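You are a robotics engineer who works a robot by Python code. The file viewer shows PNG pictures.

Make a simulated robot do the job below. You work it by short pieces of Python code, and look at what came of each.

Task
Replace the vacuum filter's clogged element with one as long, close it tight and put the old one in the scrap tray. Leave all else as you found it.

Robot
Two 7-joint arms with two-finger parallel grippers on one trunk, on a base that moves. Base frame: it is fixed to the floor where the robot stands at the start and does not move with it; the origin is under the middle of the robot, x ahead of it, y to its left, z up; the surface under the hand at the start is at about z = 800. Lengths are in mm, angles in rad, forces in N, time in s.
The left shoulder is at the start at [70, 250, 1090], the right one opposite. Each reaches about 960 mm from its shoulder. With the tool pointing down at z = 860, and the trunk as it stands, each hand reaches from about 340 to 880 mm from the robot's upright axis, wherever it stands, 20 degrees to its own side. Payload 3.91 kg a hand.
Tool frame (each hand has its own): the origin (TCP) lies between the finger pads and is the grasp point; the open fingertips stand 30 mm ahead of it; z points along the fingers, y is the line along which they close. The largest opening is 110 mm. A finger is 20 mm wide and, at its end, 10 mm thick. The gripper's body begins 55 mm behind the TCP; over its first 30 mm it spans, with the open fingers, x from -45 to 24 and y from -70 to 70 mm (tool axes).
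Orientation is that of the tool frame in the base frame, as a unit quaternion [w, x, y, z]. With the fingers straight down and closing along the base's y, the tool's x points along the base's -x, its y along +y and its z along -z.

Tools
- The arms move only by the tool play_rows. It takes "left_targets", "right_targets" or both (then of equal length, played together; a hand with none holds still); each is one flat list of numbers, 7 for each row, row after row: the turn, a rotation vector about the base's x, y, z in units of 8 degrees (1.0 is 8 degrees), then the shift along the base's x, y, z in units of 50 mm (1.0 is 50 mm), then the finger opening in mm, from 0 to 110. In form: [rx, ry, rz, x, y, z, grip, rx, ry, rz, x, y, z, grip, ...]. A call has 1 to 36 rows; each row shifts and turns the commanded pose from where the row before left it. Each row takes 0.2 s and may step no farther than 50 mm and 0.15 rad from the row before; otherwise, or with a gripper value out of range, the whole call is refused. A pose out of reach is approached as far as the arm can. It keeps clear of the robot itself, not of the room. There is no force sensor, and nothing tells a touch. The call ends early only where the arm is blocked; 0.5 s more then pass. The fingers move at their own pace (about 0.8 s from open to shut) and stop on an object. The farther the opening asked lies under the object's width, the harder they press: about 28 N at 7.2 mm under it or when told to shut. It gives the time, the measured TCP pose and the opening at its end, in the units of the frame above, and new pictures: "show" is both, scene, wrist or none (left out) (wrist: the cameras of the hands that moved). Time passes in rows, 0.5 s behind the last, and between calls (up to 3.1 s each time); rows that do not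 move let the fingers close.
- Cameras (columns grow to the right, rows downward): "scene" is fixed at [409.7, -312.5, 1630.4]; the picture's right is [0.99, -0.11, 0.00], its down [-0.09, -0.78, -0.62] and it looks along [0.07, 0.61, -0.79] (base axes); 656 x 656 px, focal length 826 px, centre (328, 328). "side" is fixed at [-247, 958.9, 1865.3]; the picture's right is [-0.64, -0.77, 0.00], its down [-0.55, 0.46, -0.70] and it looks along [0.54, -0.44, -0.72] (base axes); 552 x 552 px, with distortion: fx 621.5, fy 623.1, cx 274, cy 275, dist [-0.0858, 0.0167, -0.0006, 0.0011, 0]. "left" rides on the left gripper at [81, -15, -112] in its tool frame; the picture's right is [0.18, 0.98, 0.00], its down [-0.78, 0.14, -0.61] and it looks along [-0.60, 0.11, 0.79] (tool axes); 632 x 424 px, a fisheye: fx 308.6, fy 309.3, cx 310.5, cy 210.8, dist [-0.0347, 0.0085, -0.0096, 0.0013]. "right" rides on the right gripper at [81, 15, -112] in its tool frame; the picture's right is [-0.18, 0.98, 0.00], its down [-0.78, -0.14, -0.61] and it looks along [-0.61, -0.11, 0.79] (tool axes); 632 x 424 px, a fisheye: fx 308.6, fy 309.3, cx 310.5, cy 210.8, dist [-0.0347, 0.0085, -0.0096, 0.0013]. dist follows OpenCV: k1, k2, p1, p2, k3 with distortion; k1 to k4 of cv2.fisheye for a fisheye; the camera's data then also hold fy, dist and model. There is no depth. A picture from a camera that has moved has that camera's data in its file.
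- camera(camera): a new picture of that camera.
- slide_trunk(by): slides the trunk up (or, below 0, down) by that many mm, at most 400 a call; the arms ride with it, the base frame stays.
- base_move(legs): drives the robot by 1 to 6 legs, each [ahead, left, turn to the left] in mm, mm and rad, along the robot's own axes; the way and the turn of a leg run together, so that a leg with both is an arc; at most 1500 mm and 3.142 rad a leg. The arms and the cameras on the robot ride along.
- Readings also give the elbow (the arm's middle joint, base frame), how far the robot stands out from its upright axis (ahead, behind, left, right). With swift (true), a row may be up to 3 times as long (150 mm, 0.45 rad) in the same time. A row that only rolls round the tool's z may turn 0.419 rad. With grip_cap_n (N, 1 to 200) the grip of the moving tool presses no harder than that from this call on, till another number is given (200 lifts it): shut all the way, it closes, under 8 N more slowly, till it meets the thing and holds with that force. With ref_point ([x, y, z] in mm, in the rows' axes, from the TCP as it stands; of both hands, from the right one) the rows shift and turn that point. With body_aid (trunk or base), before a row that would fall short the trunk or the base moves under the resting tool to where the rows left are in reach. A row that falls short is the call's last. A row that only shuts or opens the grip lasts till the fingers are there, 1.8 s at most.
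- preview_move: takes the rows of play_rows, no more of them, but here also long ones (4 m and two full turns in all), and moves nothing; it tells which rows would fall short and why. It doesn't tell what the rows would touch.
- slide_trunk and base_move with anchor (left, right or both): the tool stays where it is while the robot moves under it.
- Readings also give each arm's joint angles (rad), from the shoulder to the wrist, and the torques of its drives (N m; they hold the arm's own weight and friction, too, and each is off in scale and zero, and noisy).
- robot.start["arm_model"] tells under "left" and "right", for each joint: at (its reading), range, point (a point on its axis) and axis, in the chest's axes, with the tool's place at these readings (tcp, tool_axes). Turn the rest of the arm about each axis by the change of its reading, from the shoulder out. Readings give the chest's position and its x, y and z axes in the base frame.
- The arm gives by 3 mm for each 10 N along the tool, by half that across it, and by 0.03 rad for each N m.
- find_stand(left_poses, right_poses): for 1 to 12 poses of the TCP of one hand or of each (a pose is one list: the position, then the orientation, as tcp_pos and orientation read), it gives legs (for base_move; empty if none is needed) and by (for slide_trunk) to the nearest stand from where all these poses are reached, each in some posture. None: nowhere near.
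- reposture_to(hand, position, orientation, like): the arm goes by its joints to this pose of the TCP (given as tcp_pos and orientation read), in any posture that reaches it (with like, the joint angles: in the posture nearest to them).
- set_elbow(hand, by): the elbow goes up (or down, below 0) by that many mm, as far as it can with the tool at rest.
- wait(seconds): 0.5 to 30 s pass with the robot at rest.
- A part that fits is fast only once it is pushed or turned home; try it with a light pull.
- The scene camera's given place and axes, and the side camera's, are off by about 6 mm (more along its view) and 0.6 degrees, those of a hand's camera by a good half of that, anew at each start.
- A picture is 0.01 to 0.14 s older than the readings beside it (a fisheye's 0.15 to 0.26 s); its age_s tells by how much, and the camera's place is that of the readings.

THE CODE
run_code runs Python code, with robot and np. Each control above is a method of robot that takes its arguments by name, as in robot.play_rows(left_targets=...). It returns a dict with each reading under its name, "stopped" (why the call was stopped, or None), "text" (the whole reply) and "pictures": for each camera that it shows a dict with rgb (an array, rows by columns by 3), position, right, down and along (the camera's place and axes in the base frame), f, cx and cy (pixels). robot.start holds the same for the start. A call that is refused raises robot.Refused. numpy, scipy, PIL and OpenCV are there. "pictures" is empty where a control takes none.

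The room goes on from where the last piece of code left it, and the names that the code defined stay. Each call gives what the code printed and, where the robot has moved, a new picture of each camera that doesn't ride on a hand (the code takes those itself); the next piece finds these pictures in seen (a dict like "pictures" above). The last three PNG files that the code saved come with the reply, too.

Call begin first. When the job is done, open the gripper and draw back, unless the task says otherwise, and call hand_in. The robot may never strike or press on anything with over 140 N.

Request:
begin()

```text
The code runs in /workdir/runs/start0.
time_s: 0.0
left_tcp_pos: [482.3, 529.1, 1075.1]
left_orientation: [0.001, 0.0, 1.0, -0.001]
left_width: 110.2
left_joint angles: [1.682, 1.377, -1.223, 1.751, 1.679, -2.012, 0.401]
left_joint torques: [12.51, -1.46, 7.55, -1.37, -0.02, -0.04, -0.07]
left_elbow: [165.0, 638.8, 1104.7]
right_tcp_pos: [654.6, 44.5, 1065.1]
right_orientation: [0.0, 0.001, 1.0, -0.001]
right_width: 109.7
right_joint angles: [1.751, 0.086, -1.393, 1.141, -1.487, 1.819, -2.059]
right_joint torques: [23.8, 1.3, 7.45, 0.9, 0.29, 0.06, -0.1]
right_elbow: [462.2, -264.2, 1165.5]
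trunk travel left (down, up): [-525.0, 415.0]
robot x, y, heading: [-0.7, 0.6, 0.006]
stands out: [706.0, 290.0, 711.0, 340.0]
chest position: [4.7, 2.5, 1089.3]
chest axes: [[1.0, 0.0, -0.0038], [0.0, 1.0, -0.002], [0.0038, 0.002, 1.0]]
at 0 s; pictures: scene, side
```

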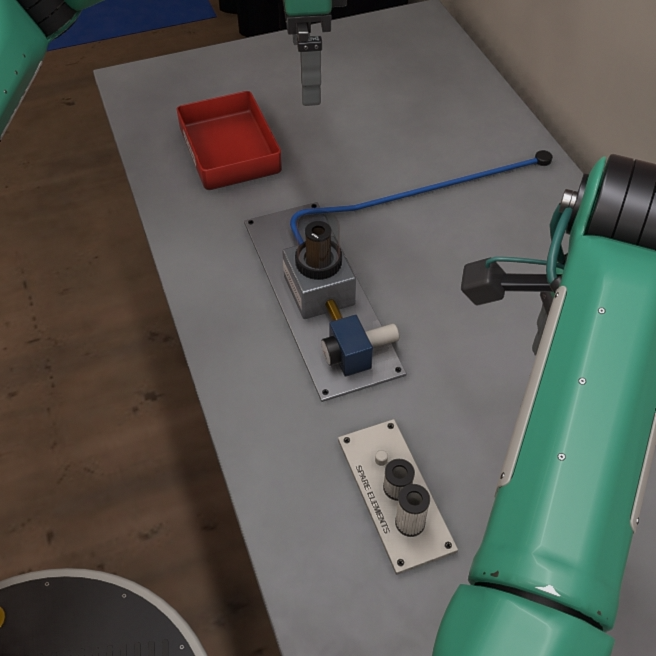

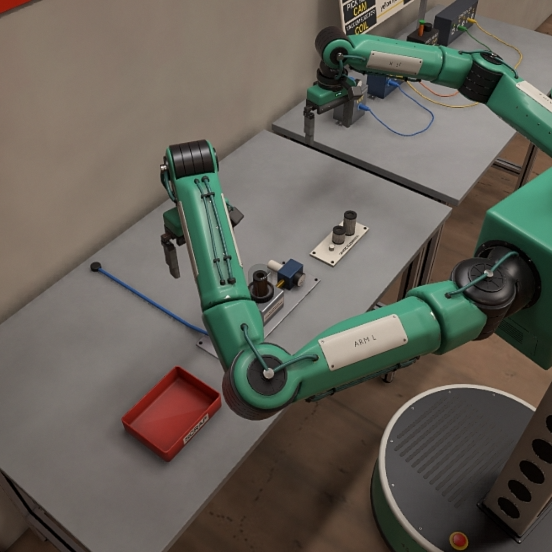

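```python
import numpy as np, cv2
from PIL import Image
print(robot.start.keys())
print(robot.start['arm_model'])
def save(im,name,crop=None,s=1):
    if crop is not None:
        im=im[crop[1]:crop[3],crop[0]:crop[2]]
    if s!=1: im=cv2.resize(im,None,fx=s,fy=s,interpolation=cv2.INTER_CUBIC)
    Image.fromarray(im).save(name)
P=robot.start['pictures']
for k,v in P.items(): print(k,{a:b for a,b in v.items() if a!='rgb'})
save(P['scene']['rgb'],'a.png',(230,180,430,420),5)
l=robot.camera(camera='left');r=robot.camera(camera='right')
print(l['text'])
save(np.vstack([l['pictures']['left']['rgb'],r['pictures']['right']['rgb']]),'b.png',s=1.5)
save(P['side']['rgb'],'c.png',(180,190,400,370),5)
```

```text
dict_keys(['stopped', 'text', 'time_s', 'left_tcp_pos', 'left_orientation', 'left_width', 'left_joint angles', 'left_joint torques', 'left_elbow', 'right_tcp_pos', 'right_orientation', 'right_width', 'right_joint angles', 'right_joint torques', 'right_elbow', 'trunk travel left (down, up)', 'robot x, y, heading', 'stands out', 'chest position', 'chest axes', 'pictures', 'arm_model'])
{'left': {'at': [1.68267, 1.37706, -1.22417, 1.75074, 1.67883, -2.01271, 0.40125], 'range': [[-1.15192, 2.96706], [-0.40143, 2.56563], [-2.56563, 2.56563], [0.03491, 2.51327], [-2.86234, 2.86234], [-2.00713, 2.00713], [-3.00197, 3.00197]], 'point': [[65.8, 172.2, 0.9], [65.8, 247.8, 1.1], [88.8, 365.5, 4.0], [159.9, 636.6, 19.7], [264.9, 613.3, 72.9], [473.5, 524.1, 181.6], [473.9, 524.3, 126.6]], 'axis': [[0.0, -1.0, -0.002], [-0.1154, -0.002, 0.9933], [-0.1912, -0.9813, -0.0242], [0.4398, -0.0636, -0.8959], [-0.8292, 0.3546, -0.4322], [-0.3905, -0.9206, -0.0061], [-0.0069, -0.0037, 1.0]], 'slides': [False, False, False, False, False, False, False], 'tcp': [474.9, 524.8, -8.4], 'tool_axes': [[-1.0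, -0.0001, -0.0069], [-0.0001, 1.0, 0.0037], [0.0069, 0.0037, -1.0]]}, 'right': {'at': [1.75126, 0.0857, -1.39207, 1.1411, -1.4872, 1.81828, -2.05896], 'range': [[-1.15192, 2.96706], [-0.40143, 2.56563], [-2.56563, 2.56563], [0.03491, 2.51327], [-2.86234, 2.86234], [-2.00713, 2.00713], [-3.00197, 3.00197]], 'point': [[65.8, -176.6, 0.2], [65.8, -252.2, 0.1], [183.4, -262.6, 22.0], [458.6, -267.0, 76.9], [529.8, -175.5, 108.3], [643.9, 39.6, 171.3], [644.3, 39.8, 116.4]], 'axis': [[0.0, -1.0, -0.002], [0.1832, 0.002, -0.9831], [0.9795, -0.086, 0.1823], [-0.1952, -0.1792, 0.9643], [0.4538, 0.8551, 0.2508], [-0.8827, 0.4699, -0.0049], [0.0071, 0.0029, -1.0]], 'slides': [False, False, False, False, False, False, False], 'tcp': [645.3, 40.2, -18.6], 'tool_axes': [[-1.0, 0.0011, -0.0071], [0.0011, 1.0, 0.0029], [0.0071, 0.0029, -1.0]]}}
scene {'position': array([ 409.7, -312.5, 1630.4]), 'right': array([ 0.9936, -0.1132,  0.    ]), 'down': array([-0.089 , -0.7816, -0.6174]), 'along': array([ 0.0699,  0.6135, -0.7866]), 'f': 825.7, 'cx': 328.0, 'cy': 328.0, 'age_s': 0.065}
right {'position': array([ 574.3,   58.8, 1177.6]), 'right': array([ 0.179 ,  0.9838, -0.0022]), 'down': array([ 0.7749, -0.1397,  0.6165]), 'along': array([ 0.6062, -0.1121, -0.7873]), 'f': 308.6, 'cx': 310.5, 'cy': 210.8, 'fy': 309.3, 'dist': array([-0.0347,  0.0085, -0.0096,  0.0013]), 'model': 'fisheye', 'age_s': 0.184}
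left {'position': array([ 402.6,  515. , 1187.2]), 'right': array([-1.780e-01,  9.841e-01,  1.000e-04]), 'down': array([0.7778, 0.1407, 0.6125]), 'along': array([ 0.6027,  0.109 , -0.7905]), 'f': 308.6, 'cx': 310.5, 'cy': 210.8, 'fy': 309.3, 'dist': array([-0.0347,  0.0085, -0.0096,  0.0013]), 'model': 'fisheye', 'age_s': 0.197}
side {'position': array([-247. ,  958.9, 1865.3]), 'right': array([-0.6352, -0.7723,  0.    ]), 'down': array([-0.5542,  0.4558, -0.6965]), 'along': array([ 0.5379, -0.4424, -0.7176]), 'f': 621.5, 'cx': 274.0, 'cy': 275.0, 'fy': 623.1, 'dist': array([-0.0858,  0.0167, -0.0006,  0.0011,  0.    ]), 'model': 'radial', 'age_s': 0.105}
taken
at 0 s; pictures: a.png, b.png, c.png
```

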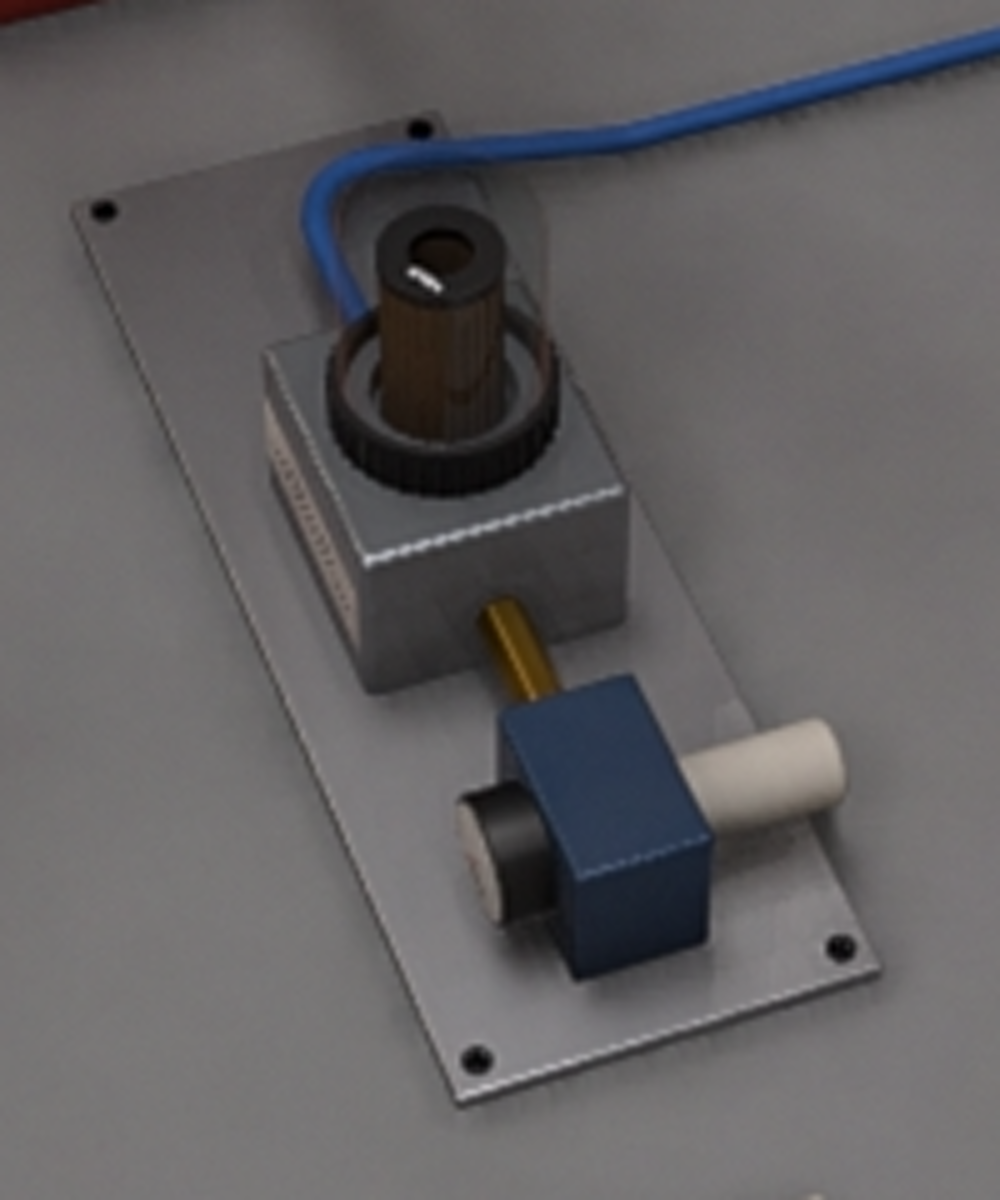

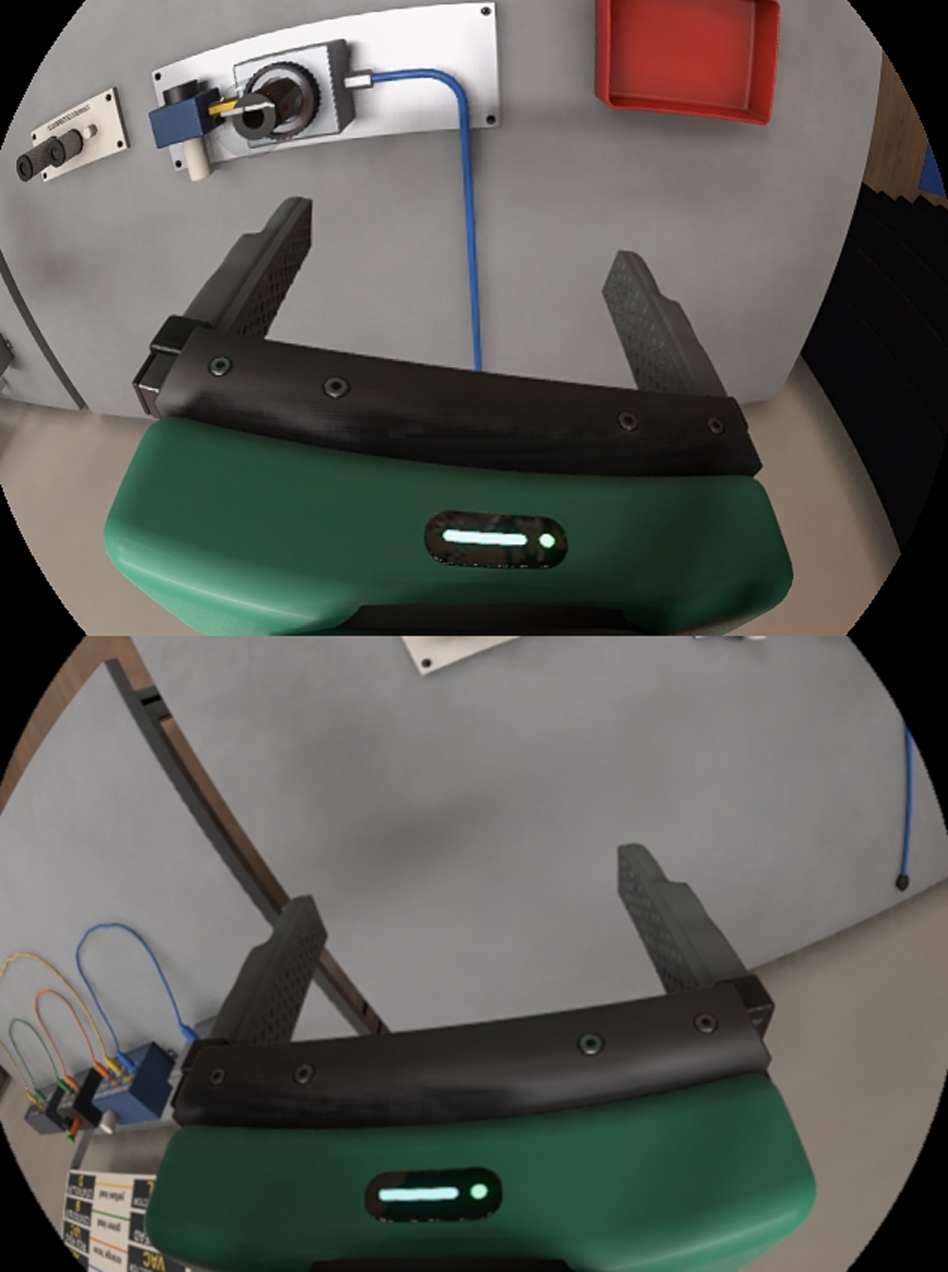

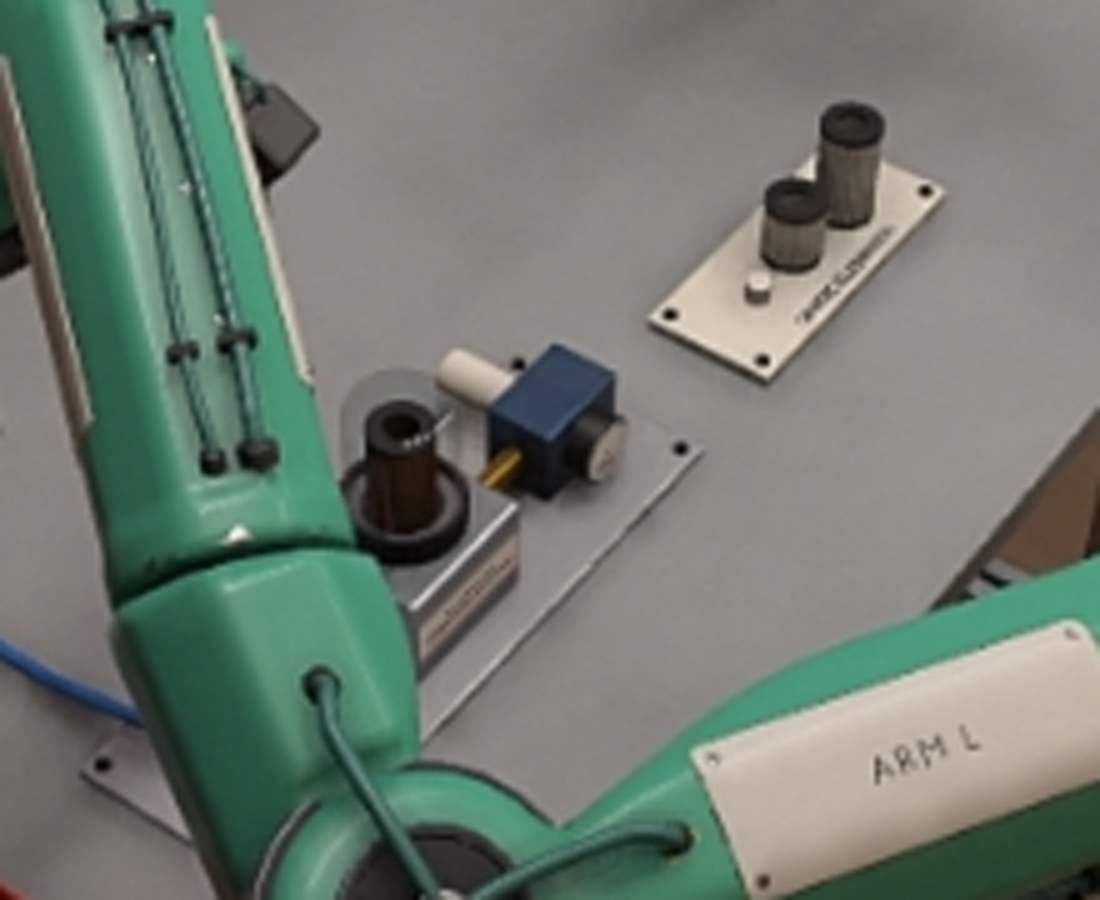

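```python
from scipy.spatial.transform import Rotation as Rot
def ray(c,u,v):
    f=c['f'];fy=c.get('fy',f);m=c.get('model')
    K=np.array([[f,0,c['cx']],[0,fy,c['cy']],[0,0,1.]])
    p=np.array([[[u,v]]],float)
    if m=='fisheye': x,y=cv2.fisheye.undistortPoints(p,K,np.array(c['dist'],float))[0,0]
    elif m=='radial': x,y=cv2.undistortPoints(p,K,np.array(c['dist'],float))[0,0]
    else: x,y=(u-c['cx'])/f,(v-c['cy'])/fy
    d=x*np.array(c['right'])+y*np.array(c['down'])+np.array(c['along'])
    return np.array(c['position'],float),d/np.linalg.norm(d)
def proj(c,P):
    P=np.atleast_2d(np.array(P,float))-c['position']
    X=np.stack([P@c['right'],P@c['down'],P@c['along']],1)
    f=c['f'];fy=c.get('fy',f);m=c.get('model')
    if m=='fisheye':
        r=np.hypot(X[:,0],X[:,1]);th=np.arctan2(r,X[:,2]);k=c['dist']
        td=th*(1+k[0]*th**2+k[1]*th**4+k[2]*th**6+k[3]*th**8)
        s=td/np.maximum(r,1e-9);x,y=X[:,0]*s,X[:,1]*s
    else:
        x,y=X[:,0]/X[:,2],X[:,1]/X[:,2]
        if m=='radial':
            k1,k2,p1,p2,k3=c['dist'];r2=x*x+y*y;q=1+k1*r2+k2*r2**2+k3*r2**3
            x,y=x*q+2*p1*x*y+p2*(r2+2*x*x),y*q+p1*(r2+2*y*y)+2*p2*x*y
    return np.stack([f*x+c['cx'],fy*y+c['cy']],1)
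def onz(c,u,v,z):
    o,d=ray(c,u,v);return o+d*(z-o[2])/d[2]
def tri(*obs):
    A=np.zeros((3,3));b=np.zeros(3);R=[]
    for c,u,v in obs:
        o,d=ray(c,u,v);M=np.eye(3)-np.outer(d,d);A+=M;b+=M@o;R.append((o,M))
    p=np.linalg.solve(A,b)
    return p.round(1),[round(np.linalg.norm(M@(p-o)),1) for o,M in R]
S=P['scene'];D=P['side'];L=P['left']
def sa(x,y):return (S,230+(x+.5)/5-.5,180+(y+.5)/5-.5)
def sc(x,y):return (D,180+(x+.5)/5-.5,190+(y+.5)/5-.5)
print('old top',tri(sa(441,255),sc(402,426),(L,255/1.5,116/1.5)))
print('plate holes',tri(sa(476,1060),sc(680,449),(L,157/1.5,76/1.5)),tri(sa(841,947),sc(518,364),(L,178/1.5,164/1.5)),tri(sa(420,130),sc(104,765),(L,491/1.5,119/1.5)))
print('tall',tri((S,414,497),sc(852,123)),'short',tri((S,399,472),sc(794,200)),'peg',tri((S,381,456),sc(758,279)))
print('sp plate',tri((S,347,440),sc(763,359)),tri((S,390,426),sc(670,314)),tri((S,401,562),sc(925,190)))
for uv in [(178,106),(250,92),(280,153),(203,170)]:print(onz(S,*uv,840))
print('block',tri(sa(368,561),sc(517,506)))
```

```text
old top (array([478.9, 395.9, 917.4]), [np.float64(1.8), np.float64(3.8), np.float64(2.2)])
plate holes (array([469.3, 236.8, 806.4]), [np.float64(2.1), np.float64(4.8), np.float64(3.1)]) (array([561.2, 259.1, 806.2]), [np.float64(1.6), np.float64(4.9), np.float64(3.7)]) (array([488.6, 554.4, 806.3]), [np.float64(0.9), np.float64(3.6), np.float64(3.3)])
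tall (array([543.2,  60.8, 862.5]), [np.float64(3.3), np.float64(3.3)]) short (array([537. , 103.3, 839.2]), [np.float64(4.0), np.float64(4.0)]) peg (array([524.1, 137.7, 815.7]), [np.float64(4.0), np.float64(4.0)])
sp plate (array([489. , 167.3, 806.4]), [np.float64(3.2), np.float64(3.2)]) (array([541.2, 180.8, 805.7]), [np.float64(3.4), np.float64(3.4)]) (array([526.7,  17.2, 805.1]), [np.float64(3.6), np.float64(3.6)])
[299.31396632 762.6807883  840.        ]
[411.61348984 785.50825067 840.        ]
[447.06842549 634.57832585 840.        ]
[334.63110304 610.02321593 840.        ]
block (array([456.4, 352.3, 856.8]), [np.float64(2.2), np.float64(2.2)])
at 0 s; pictures: none, as the robot has not moved
```

```python
ST=dict(robot.start)
def upd(r):
    global ST
    for k,v in r.items():
        if k not in('pictures',): ST[k]=v
    return r
def q2R(q): return Rot.from_quat([q[1],q[2],q[3],q[0]])
def R2q(R):
    x,y,z,w=R.as_quat();return [w,x,y,z]
RD=q2R([0,0,1,0])
def down(yaw=0,tilt=0):
    # yaw in deg about base z; tilt (deg) about the base y before yaw (negative: fingers point ahead)
    return Rot.from_euler('z',yaw,degrees=True)*Rot.from_euler('y',tilt,degrees=True)*RD
def pose(h): return np.array(ST[h+'_tcp_pos'],float),q2R(ST[h+'_orientation'])
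G={'left':110,'right':110}
def mkrows(dp,rv,g,step=40,rstep=0.13):
    n=int(max(1,np.ceil(np.linalg.norm(dp)/step),np.ceil(np.linalg.norm(rv)/rstep)))
    return [list(np.degrees(rv)/8/n)+list(np.array(dp)/50/n)+[g] for i in range(n)]
def rep(h):
    p,R=pose(h);z=R.apply([0,0,1]);x=R.apply([-1,0,0])
    print(h,'t',ST['time_s'],'pos',p,'yaw %.1f'%np.degrees(np.arctan2(x[1],x[0])),'z',z.round(3),'w',ST[h+'_width'],'j',ST[h+'_joint angles'],'tq',ST[h+'_joint torques'],'stopped',ST['stopped'])
def play(h,rows,quiet=False,**kw):
    for i in range(0,len(rows),36):
        r=upd(robot.play_rows(**{h+'_targets':[float(x) for row in rows[i:i+36] for x in row]},**kw))
        if r['stopped']: print(r['text']);break
    G[h]=rows[-1][6]
    if not quiet: rep(h)
    return r
def move(h,p=None,R=None,g=None,step=40,rstep=0.13,**kw):
    p0,R0=pose(h)
    dp=np.zeros(3) if p is None else np.array(p,float)-p0
    rv=np.zeros(3) if R is None else (R*R0.inv()).as_rotvec()
    return play(h,mkrows(dp,rv,G[h] if g is None else g,step,rstep),**kw)
def rel(h,dp=(0,0,0),rv=(0,0,0),g=None,step=40,rstep=0.13,**kw):
    return play(h,mkrows(np.array(dp,float),np.array(rv,float),G[h] if g is None else g,step,rstep),**kw)
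def grip(h,g,**kw): return play(h,[[0,0,0,0,0,0,g]],**kw)
def cam(n): return robot.camera(camera=n)['pictures'][n]
def flip(im): return np.ascontiguousarray(im[::-1,::-1])
def view(c,target,size=100,px=900,up=(0,0,1)):
    # rectified pinhole view centred on a 3D point; size = mm across at the point
    o=np.array(c['position'],float);a=np.array(target,float)-o;dist=np.linalg.norm(a);a/=dist
    r=np.cross(a,up);r/=np.linalg.norm(r);d=np.cross(a,r)
    g=(np.arange(px)-px/2)/px*size
    X,Y=np.meshgrid(g,g)
    pts=np.array(target,float)+X.reshape(-1,1)*r+Y.reshape(-1,1)*d
    uv=proj(c,pts).reshape(px,px,2).astype(np.float32)
    im=cv2.remap(c['rgb'],uv[...,0],uv[...,1],cv2.INTER_CUBIC)
    return dict(rgb=im,position=o,right=r,down=d,along=a,f=dist*px/size,cx=px/2,cy=px/2)
move('left',[360,380,1040],down(13))
move('left',[365,380,900],down(13))
c1=cam('left')
save(flip(c1['rgb']),'a.png',s=2)
v=view(c1,[455,390,860],180);save(v['rgb'],'b.png')
```

```text
left t 2.2 pos [ 362.3  377.1 1040.9] yaw 12.6 z [-0.004 -0.    -1.   ] w 110.2 j [1.646, 1.445, -1.161, 2.323, 1.922, -1.911, 1.162] tq [8.73, -0.86, 6.26, -3.18, 0.0, -0.08, -0.06] stopped None
left t 3.8 pos [360.2 380.6 902.7] yaw 13.3 z [ 0.001  0.006 -1.   ] w 110.2 j [1.356, 1.531, -1.339, 2.409, 1.571, -1.592, 1.108] tq [7.57, 4.68, 6.69, -0.82, -0.01, -0.04, -0.09] stopped None
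at 4 s; pictures: scene, side, a.png, b.png
```

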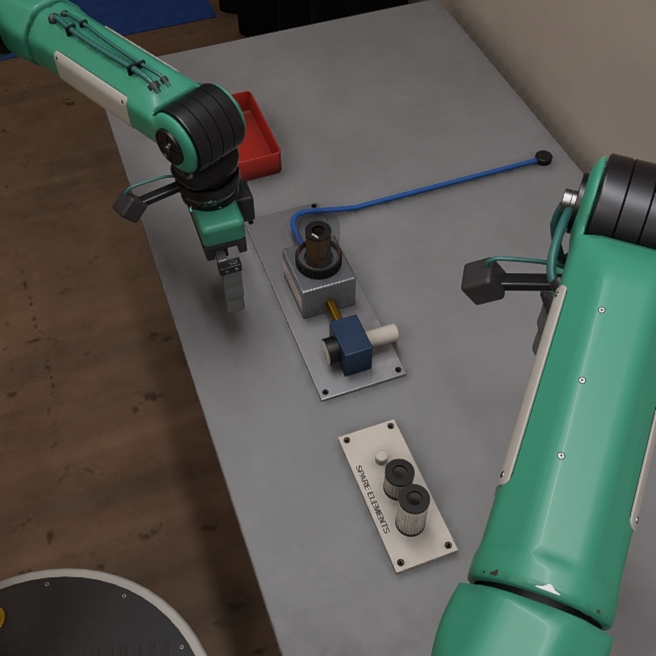

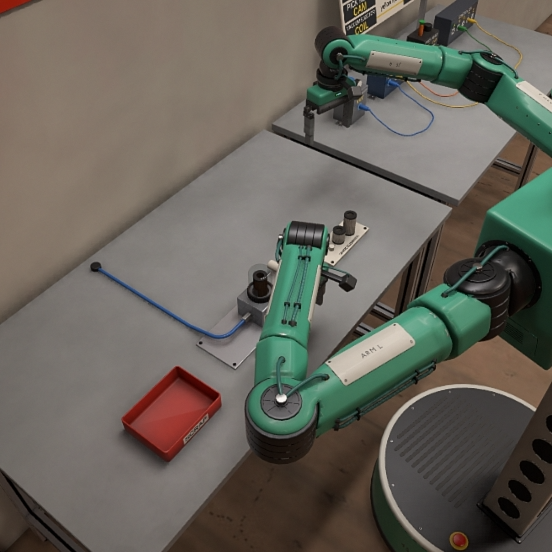

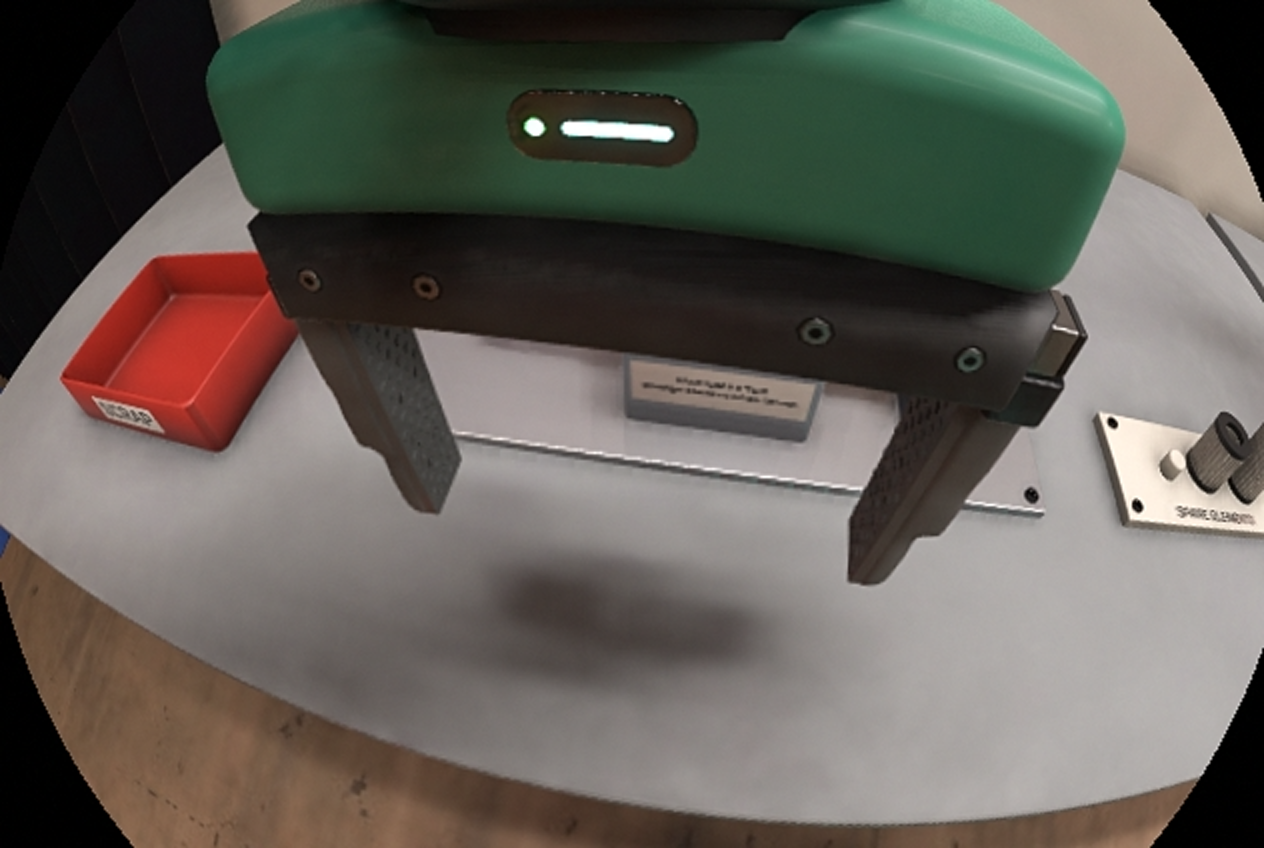

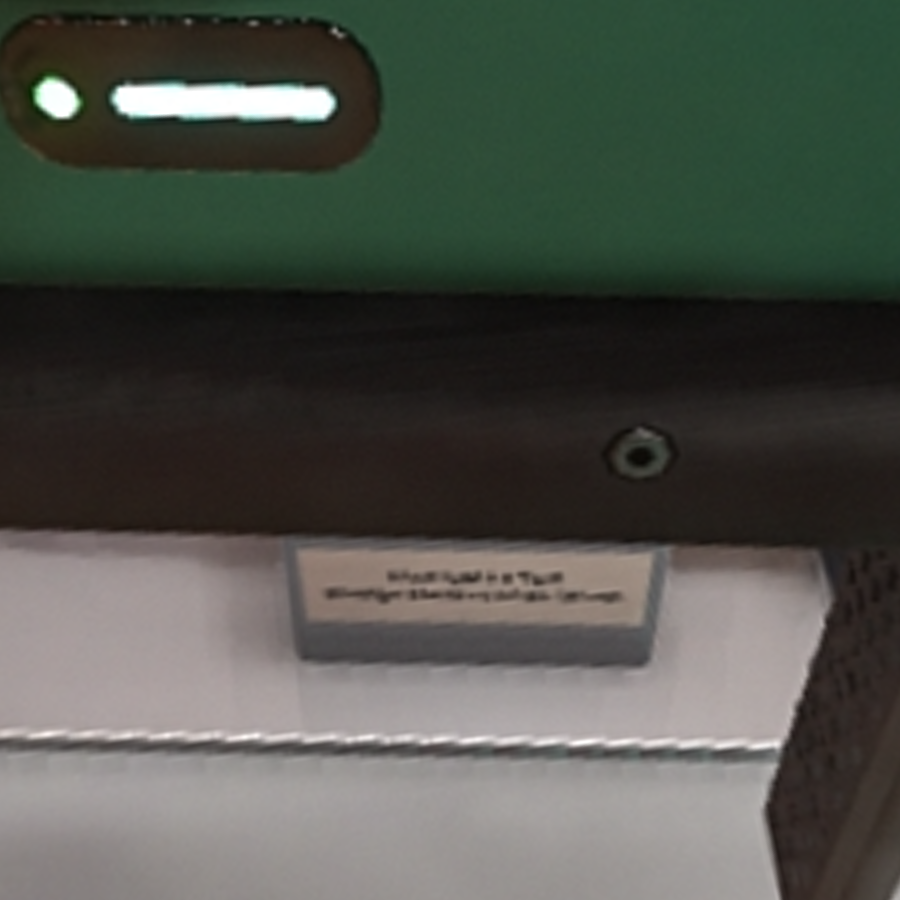

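```python
def prev(h,p,R):
    p0,R0=pose(h)
    rows=[list(np.degrees((R*R0.inv()).as_rotvec())/8)+list((np.array(p)-p0)/50)+[G[h]]]
    r=robot.preview_move(**{h+'_targets':[float(x) for x in rows[0]]});print(r['text']);return r
prev('left',[395,380,880],down(13,-30))
prev('left',[400,380,870],down(13,-20))
prev('right',[479,396,1000],down(0))
prev('right',[479,396,1000],down(60))
```

```text
left hand would fall short: row 1 (row 1: joint 4 at its end (1 is at the shoulder); short by 10.0 mm and 0.157 rad; the last pose is in reach with the trunk moved by 100.0 mm; with body_aid the robot looks for a place from which the rows are in reach)
every row is in reach
right hand would fall short: row 1 (row 1: joint 2 at its end (1 is at the shoulder); short by 129.0 mm and 0.0 rad; no clear posture reaches the last pose from here; it does with the base 0.0 mm ahead and 100.0 to the left; with body_aid the robot looks for a place from which the rows are in reach)
right hand would fall short: row 1 (row 1: joint 2 at its end (1 is at the shoulder); short by 126.0 mm and 0.332 rad; no clear posture reaches the last pose from here; it does with the base 0.0 mm ahead and 100.0 to the left; with body_aid the robot looks for a place from which the rows are in reach)
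at 4 s; pictures: scene, side
```

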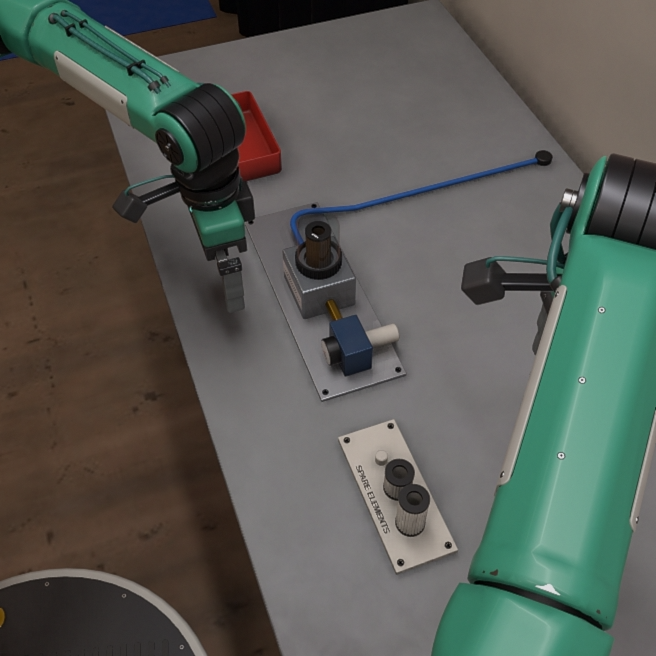

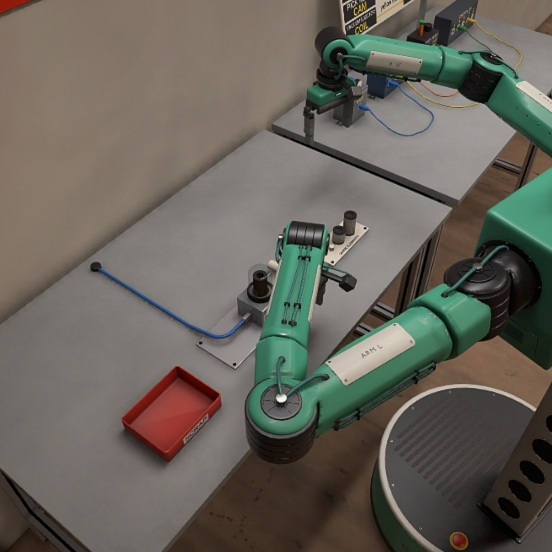

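```python
move('left',[398,378,872],down(13,-20))
c2=cam('left')
save(flip(c2['rgb']),'a.png',s=2)
v=view(c2,[450,389,845],110);save(v['rgb'],'b.png')
```

```text
left t 4.9 pos [399.5 379.9 869.6] yaw 13.3 z [ 0.333  0.074 -0.94 ] w 110.2 j [1.255, 1.545, -1.401, 2.482, 1.121, -1.354, 1.22] tq [7.34, 5.97, 6.38, 0.47, -0.28, 0.17, -0.09] stopped None
at 5 s; pictures: scene, side, a.png, b.png
```

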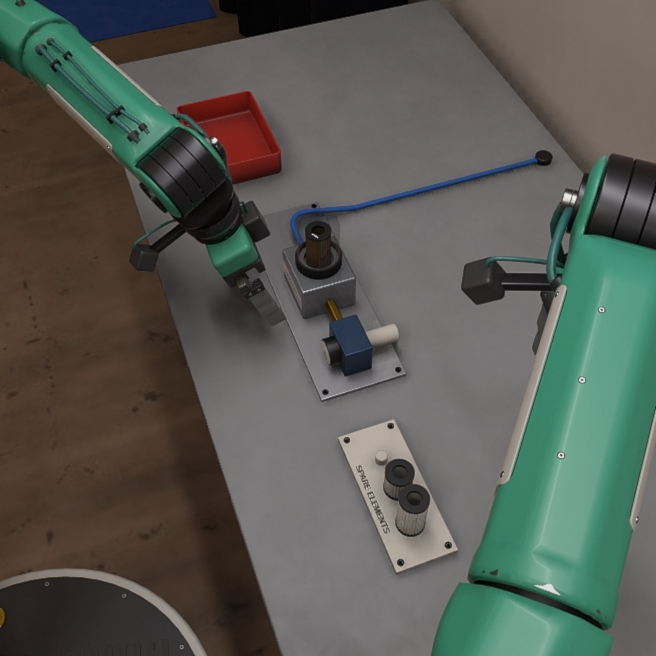

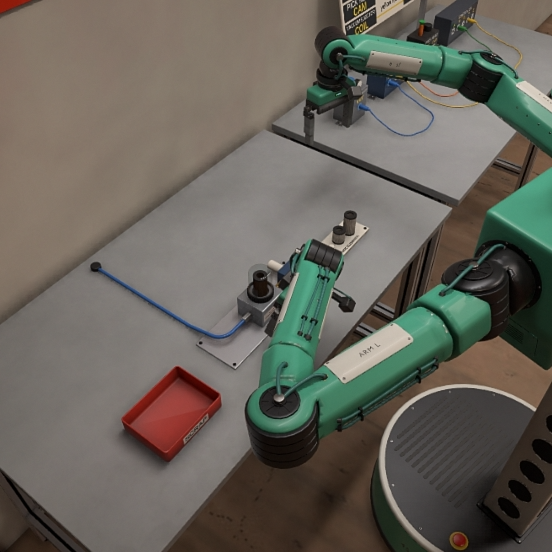

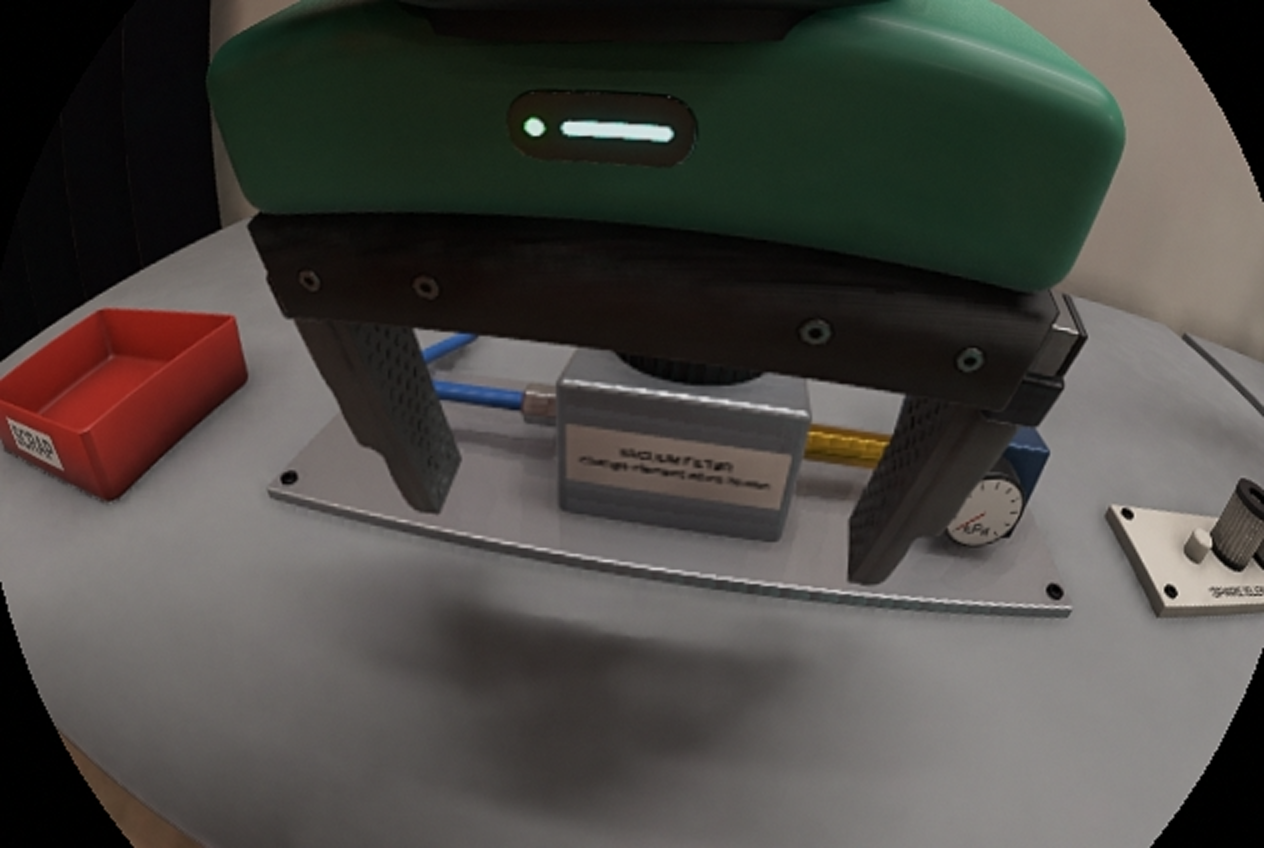

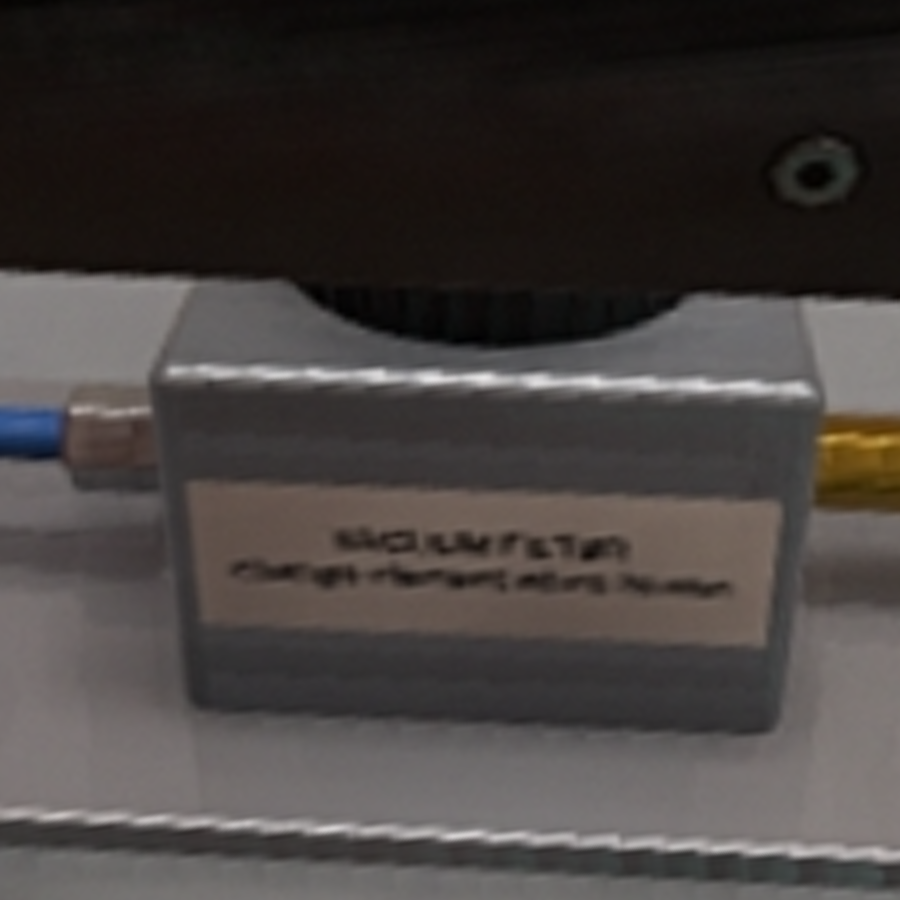

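```python
move('left',[405,378,940],down(13,-20))
c3=cam('left')
save(flip(c3['rgb']),'a.png',s=2)
v3=view(c3,[479,396,895],130);save(v3['rgb'],'b.png')
move('left',[490,396,1000],down(13,0))
c4=cam('left')
v4=view(c4,[479,396,895],130);save(v4['rgb'],'c.png')
```

```text
left t 5.7 pos [404.3 377.5 942.7] yaw 12.6 z [ 0.336  0.077 -0.939] w 110.2 j [1.377, 1.531, -1.246, 2.475, 1.34, -1.517, 1.161] tq [7.42, 4.33, 6.64, -1.72, -0.37, 0.11, -0.12] stopped None
left t 6.7 pos [489.8 397.7 998. ] yaw 13.1 z [-0.011 -0.009 -1.   ] w 110.2 j [1.473, 1.248, -1.173, 1.99, 1.679, -1.862, 0.981] tq [14.74, 3.09, 7.96, -0.99, -0.08, 0.05, -0.01] stopped None
at 7 s; pictures: scene, side, a.png, b.png, c.png
```

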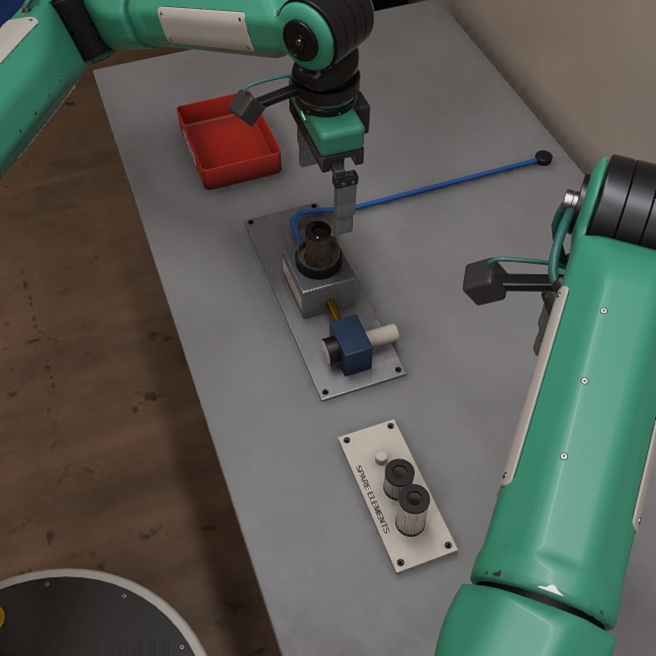

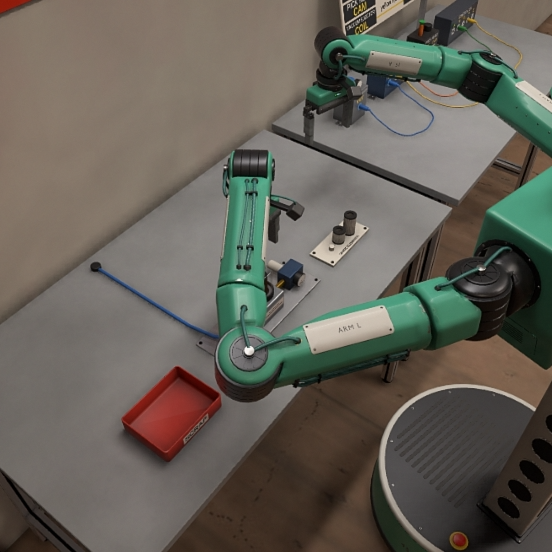

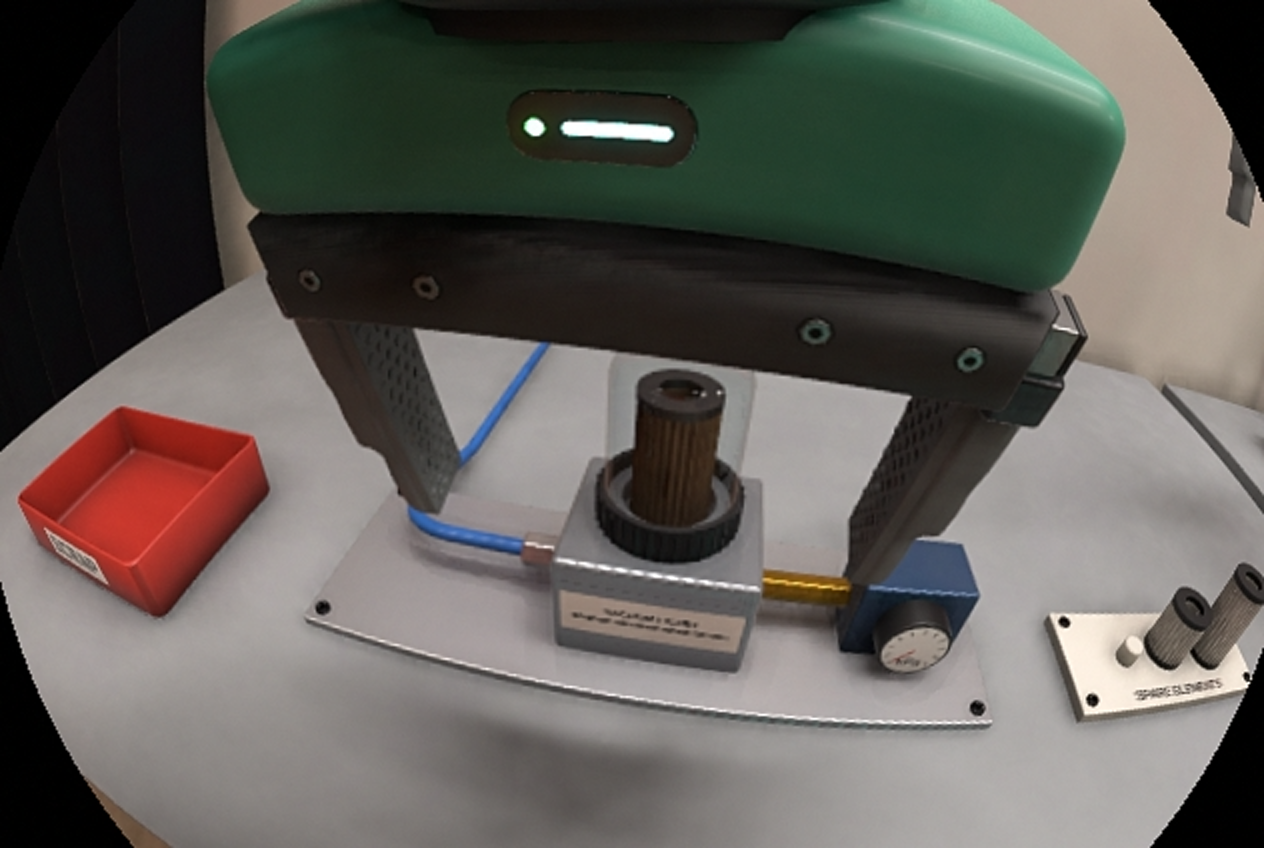

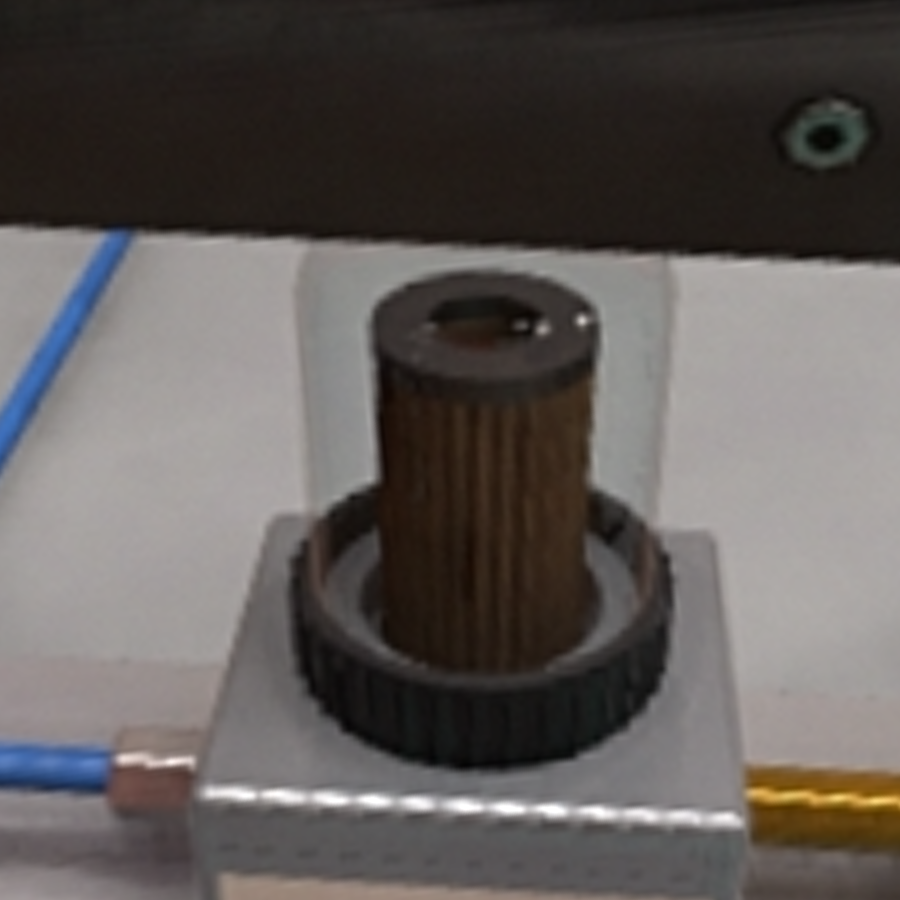

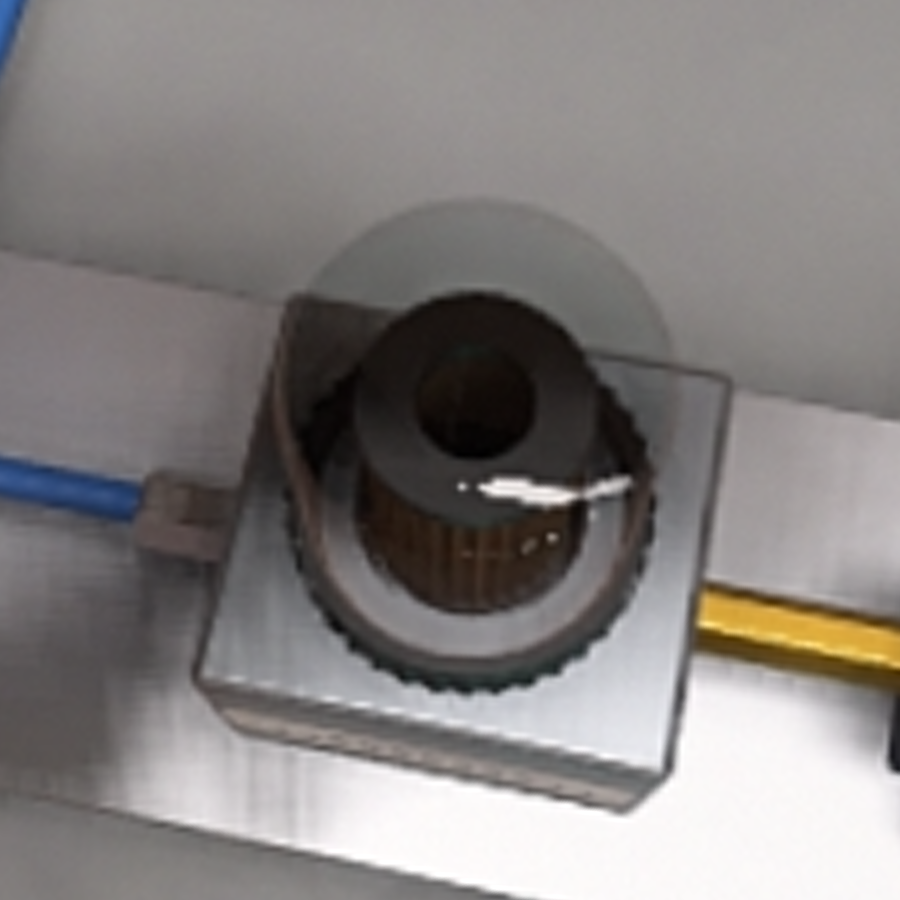

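```python
move('right',[520,-300,1090],down(0))
VW=[]
def snap(h='left'):
    c=cam(h);c['tcp'],c['R']=pose(h);return c
for yaw in (100,13,-77,-160):
    move('left',[479,396,985],down(yaw),rstep=0.14)
    VW.append(snap())
ims=[]
for c in VW:
    ims.append(flip(c['rgb']))
save(np.vstack([np.hstack(ims[:2]),np.hstack(ims[2:])]),'a.png',s=1.3)
```

```text
right t 9.8 pos [ 519.  -303.1 1093.4] yaw 0.0 z [ 0.  0. -1.] w 109.7 j [1.934, 0.998, -1.51, 1.88, -1.267, 1.852, -2.211] tq [15.19, -3.91, 7.81, -0.74, 0.3, 0.08, -0.19] stopped None
left t 12.6 pos [480.9 394.5 982.9] yaw 100.4 z [-0.003 -0.003 -1.   ] w 110.2 j [1.436, 1.276, -1.189, 2.032, 1.651, -1.813, 2.51] tq [14.31, 2.62, 7.75, -1.04, -0.02, -0.04, -0.05] stopped None
left t 15.3 pos [480.2 396.2 984.3] yaw 12.9 z [ 0.006 -0.001 -1.   ] w 110.2 j [1.365, 1.279, -1.115, 2.042, 1.63, -1.819, 0.979] tq [13.36, 3.96, 7.97, -0.69, 0.02, -0.08, -0.11] stopped None
left t 18.5 pos [478.4 397.4 985.5] yaw -76.9 z [-0.003  0.002 -1.   ] w 110.2 j [1.356, 1.272, -1.098, 2.039, 1.634, -1.841, -0.583] tq [13.7, 4.41, 7.75, -0.85, -0.11, -0.05, -0.01] stopped None
left t 21.1 pos [478.1 397.  986.4] yaw -160.3 z [-0.     0.002 -1.   ] w 110.2 j [1.318, 1.269, -1.059, 2.04, 1.625, -1.843, -2.035] tq [13.67, 4.62, 8.08, -1.28, -0.03, -0.03, -0.04] stopped None
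at 21 s; pictures: scene, side, a.png
```

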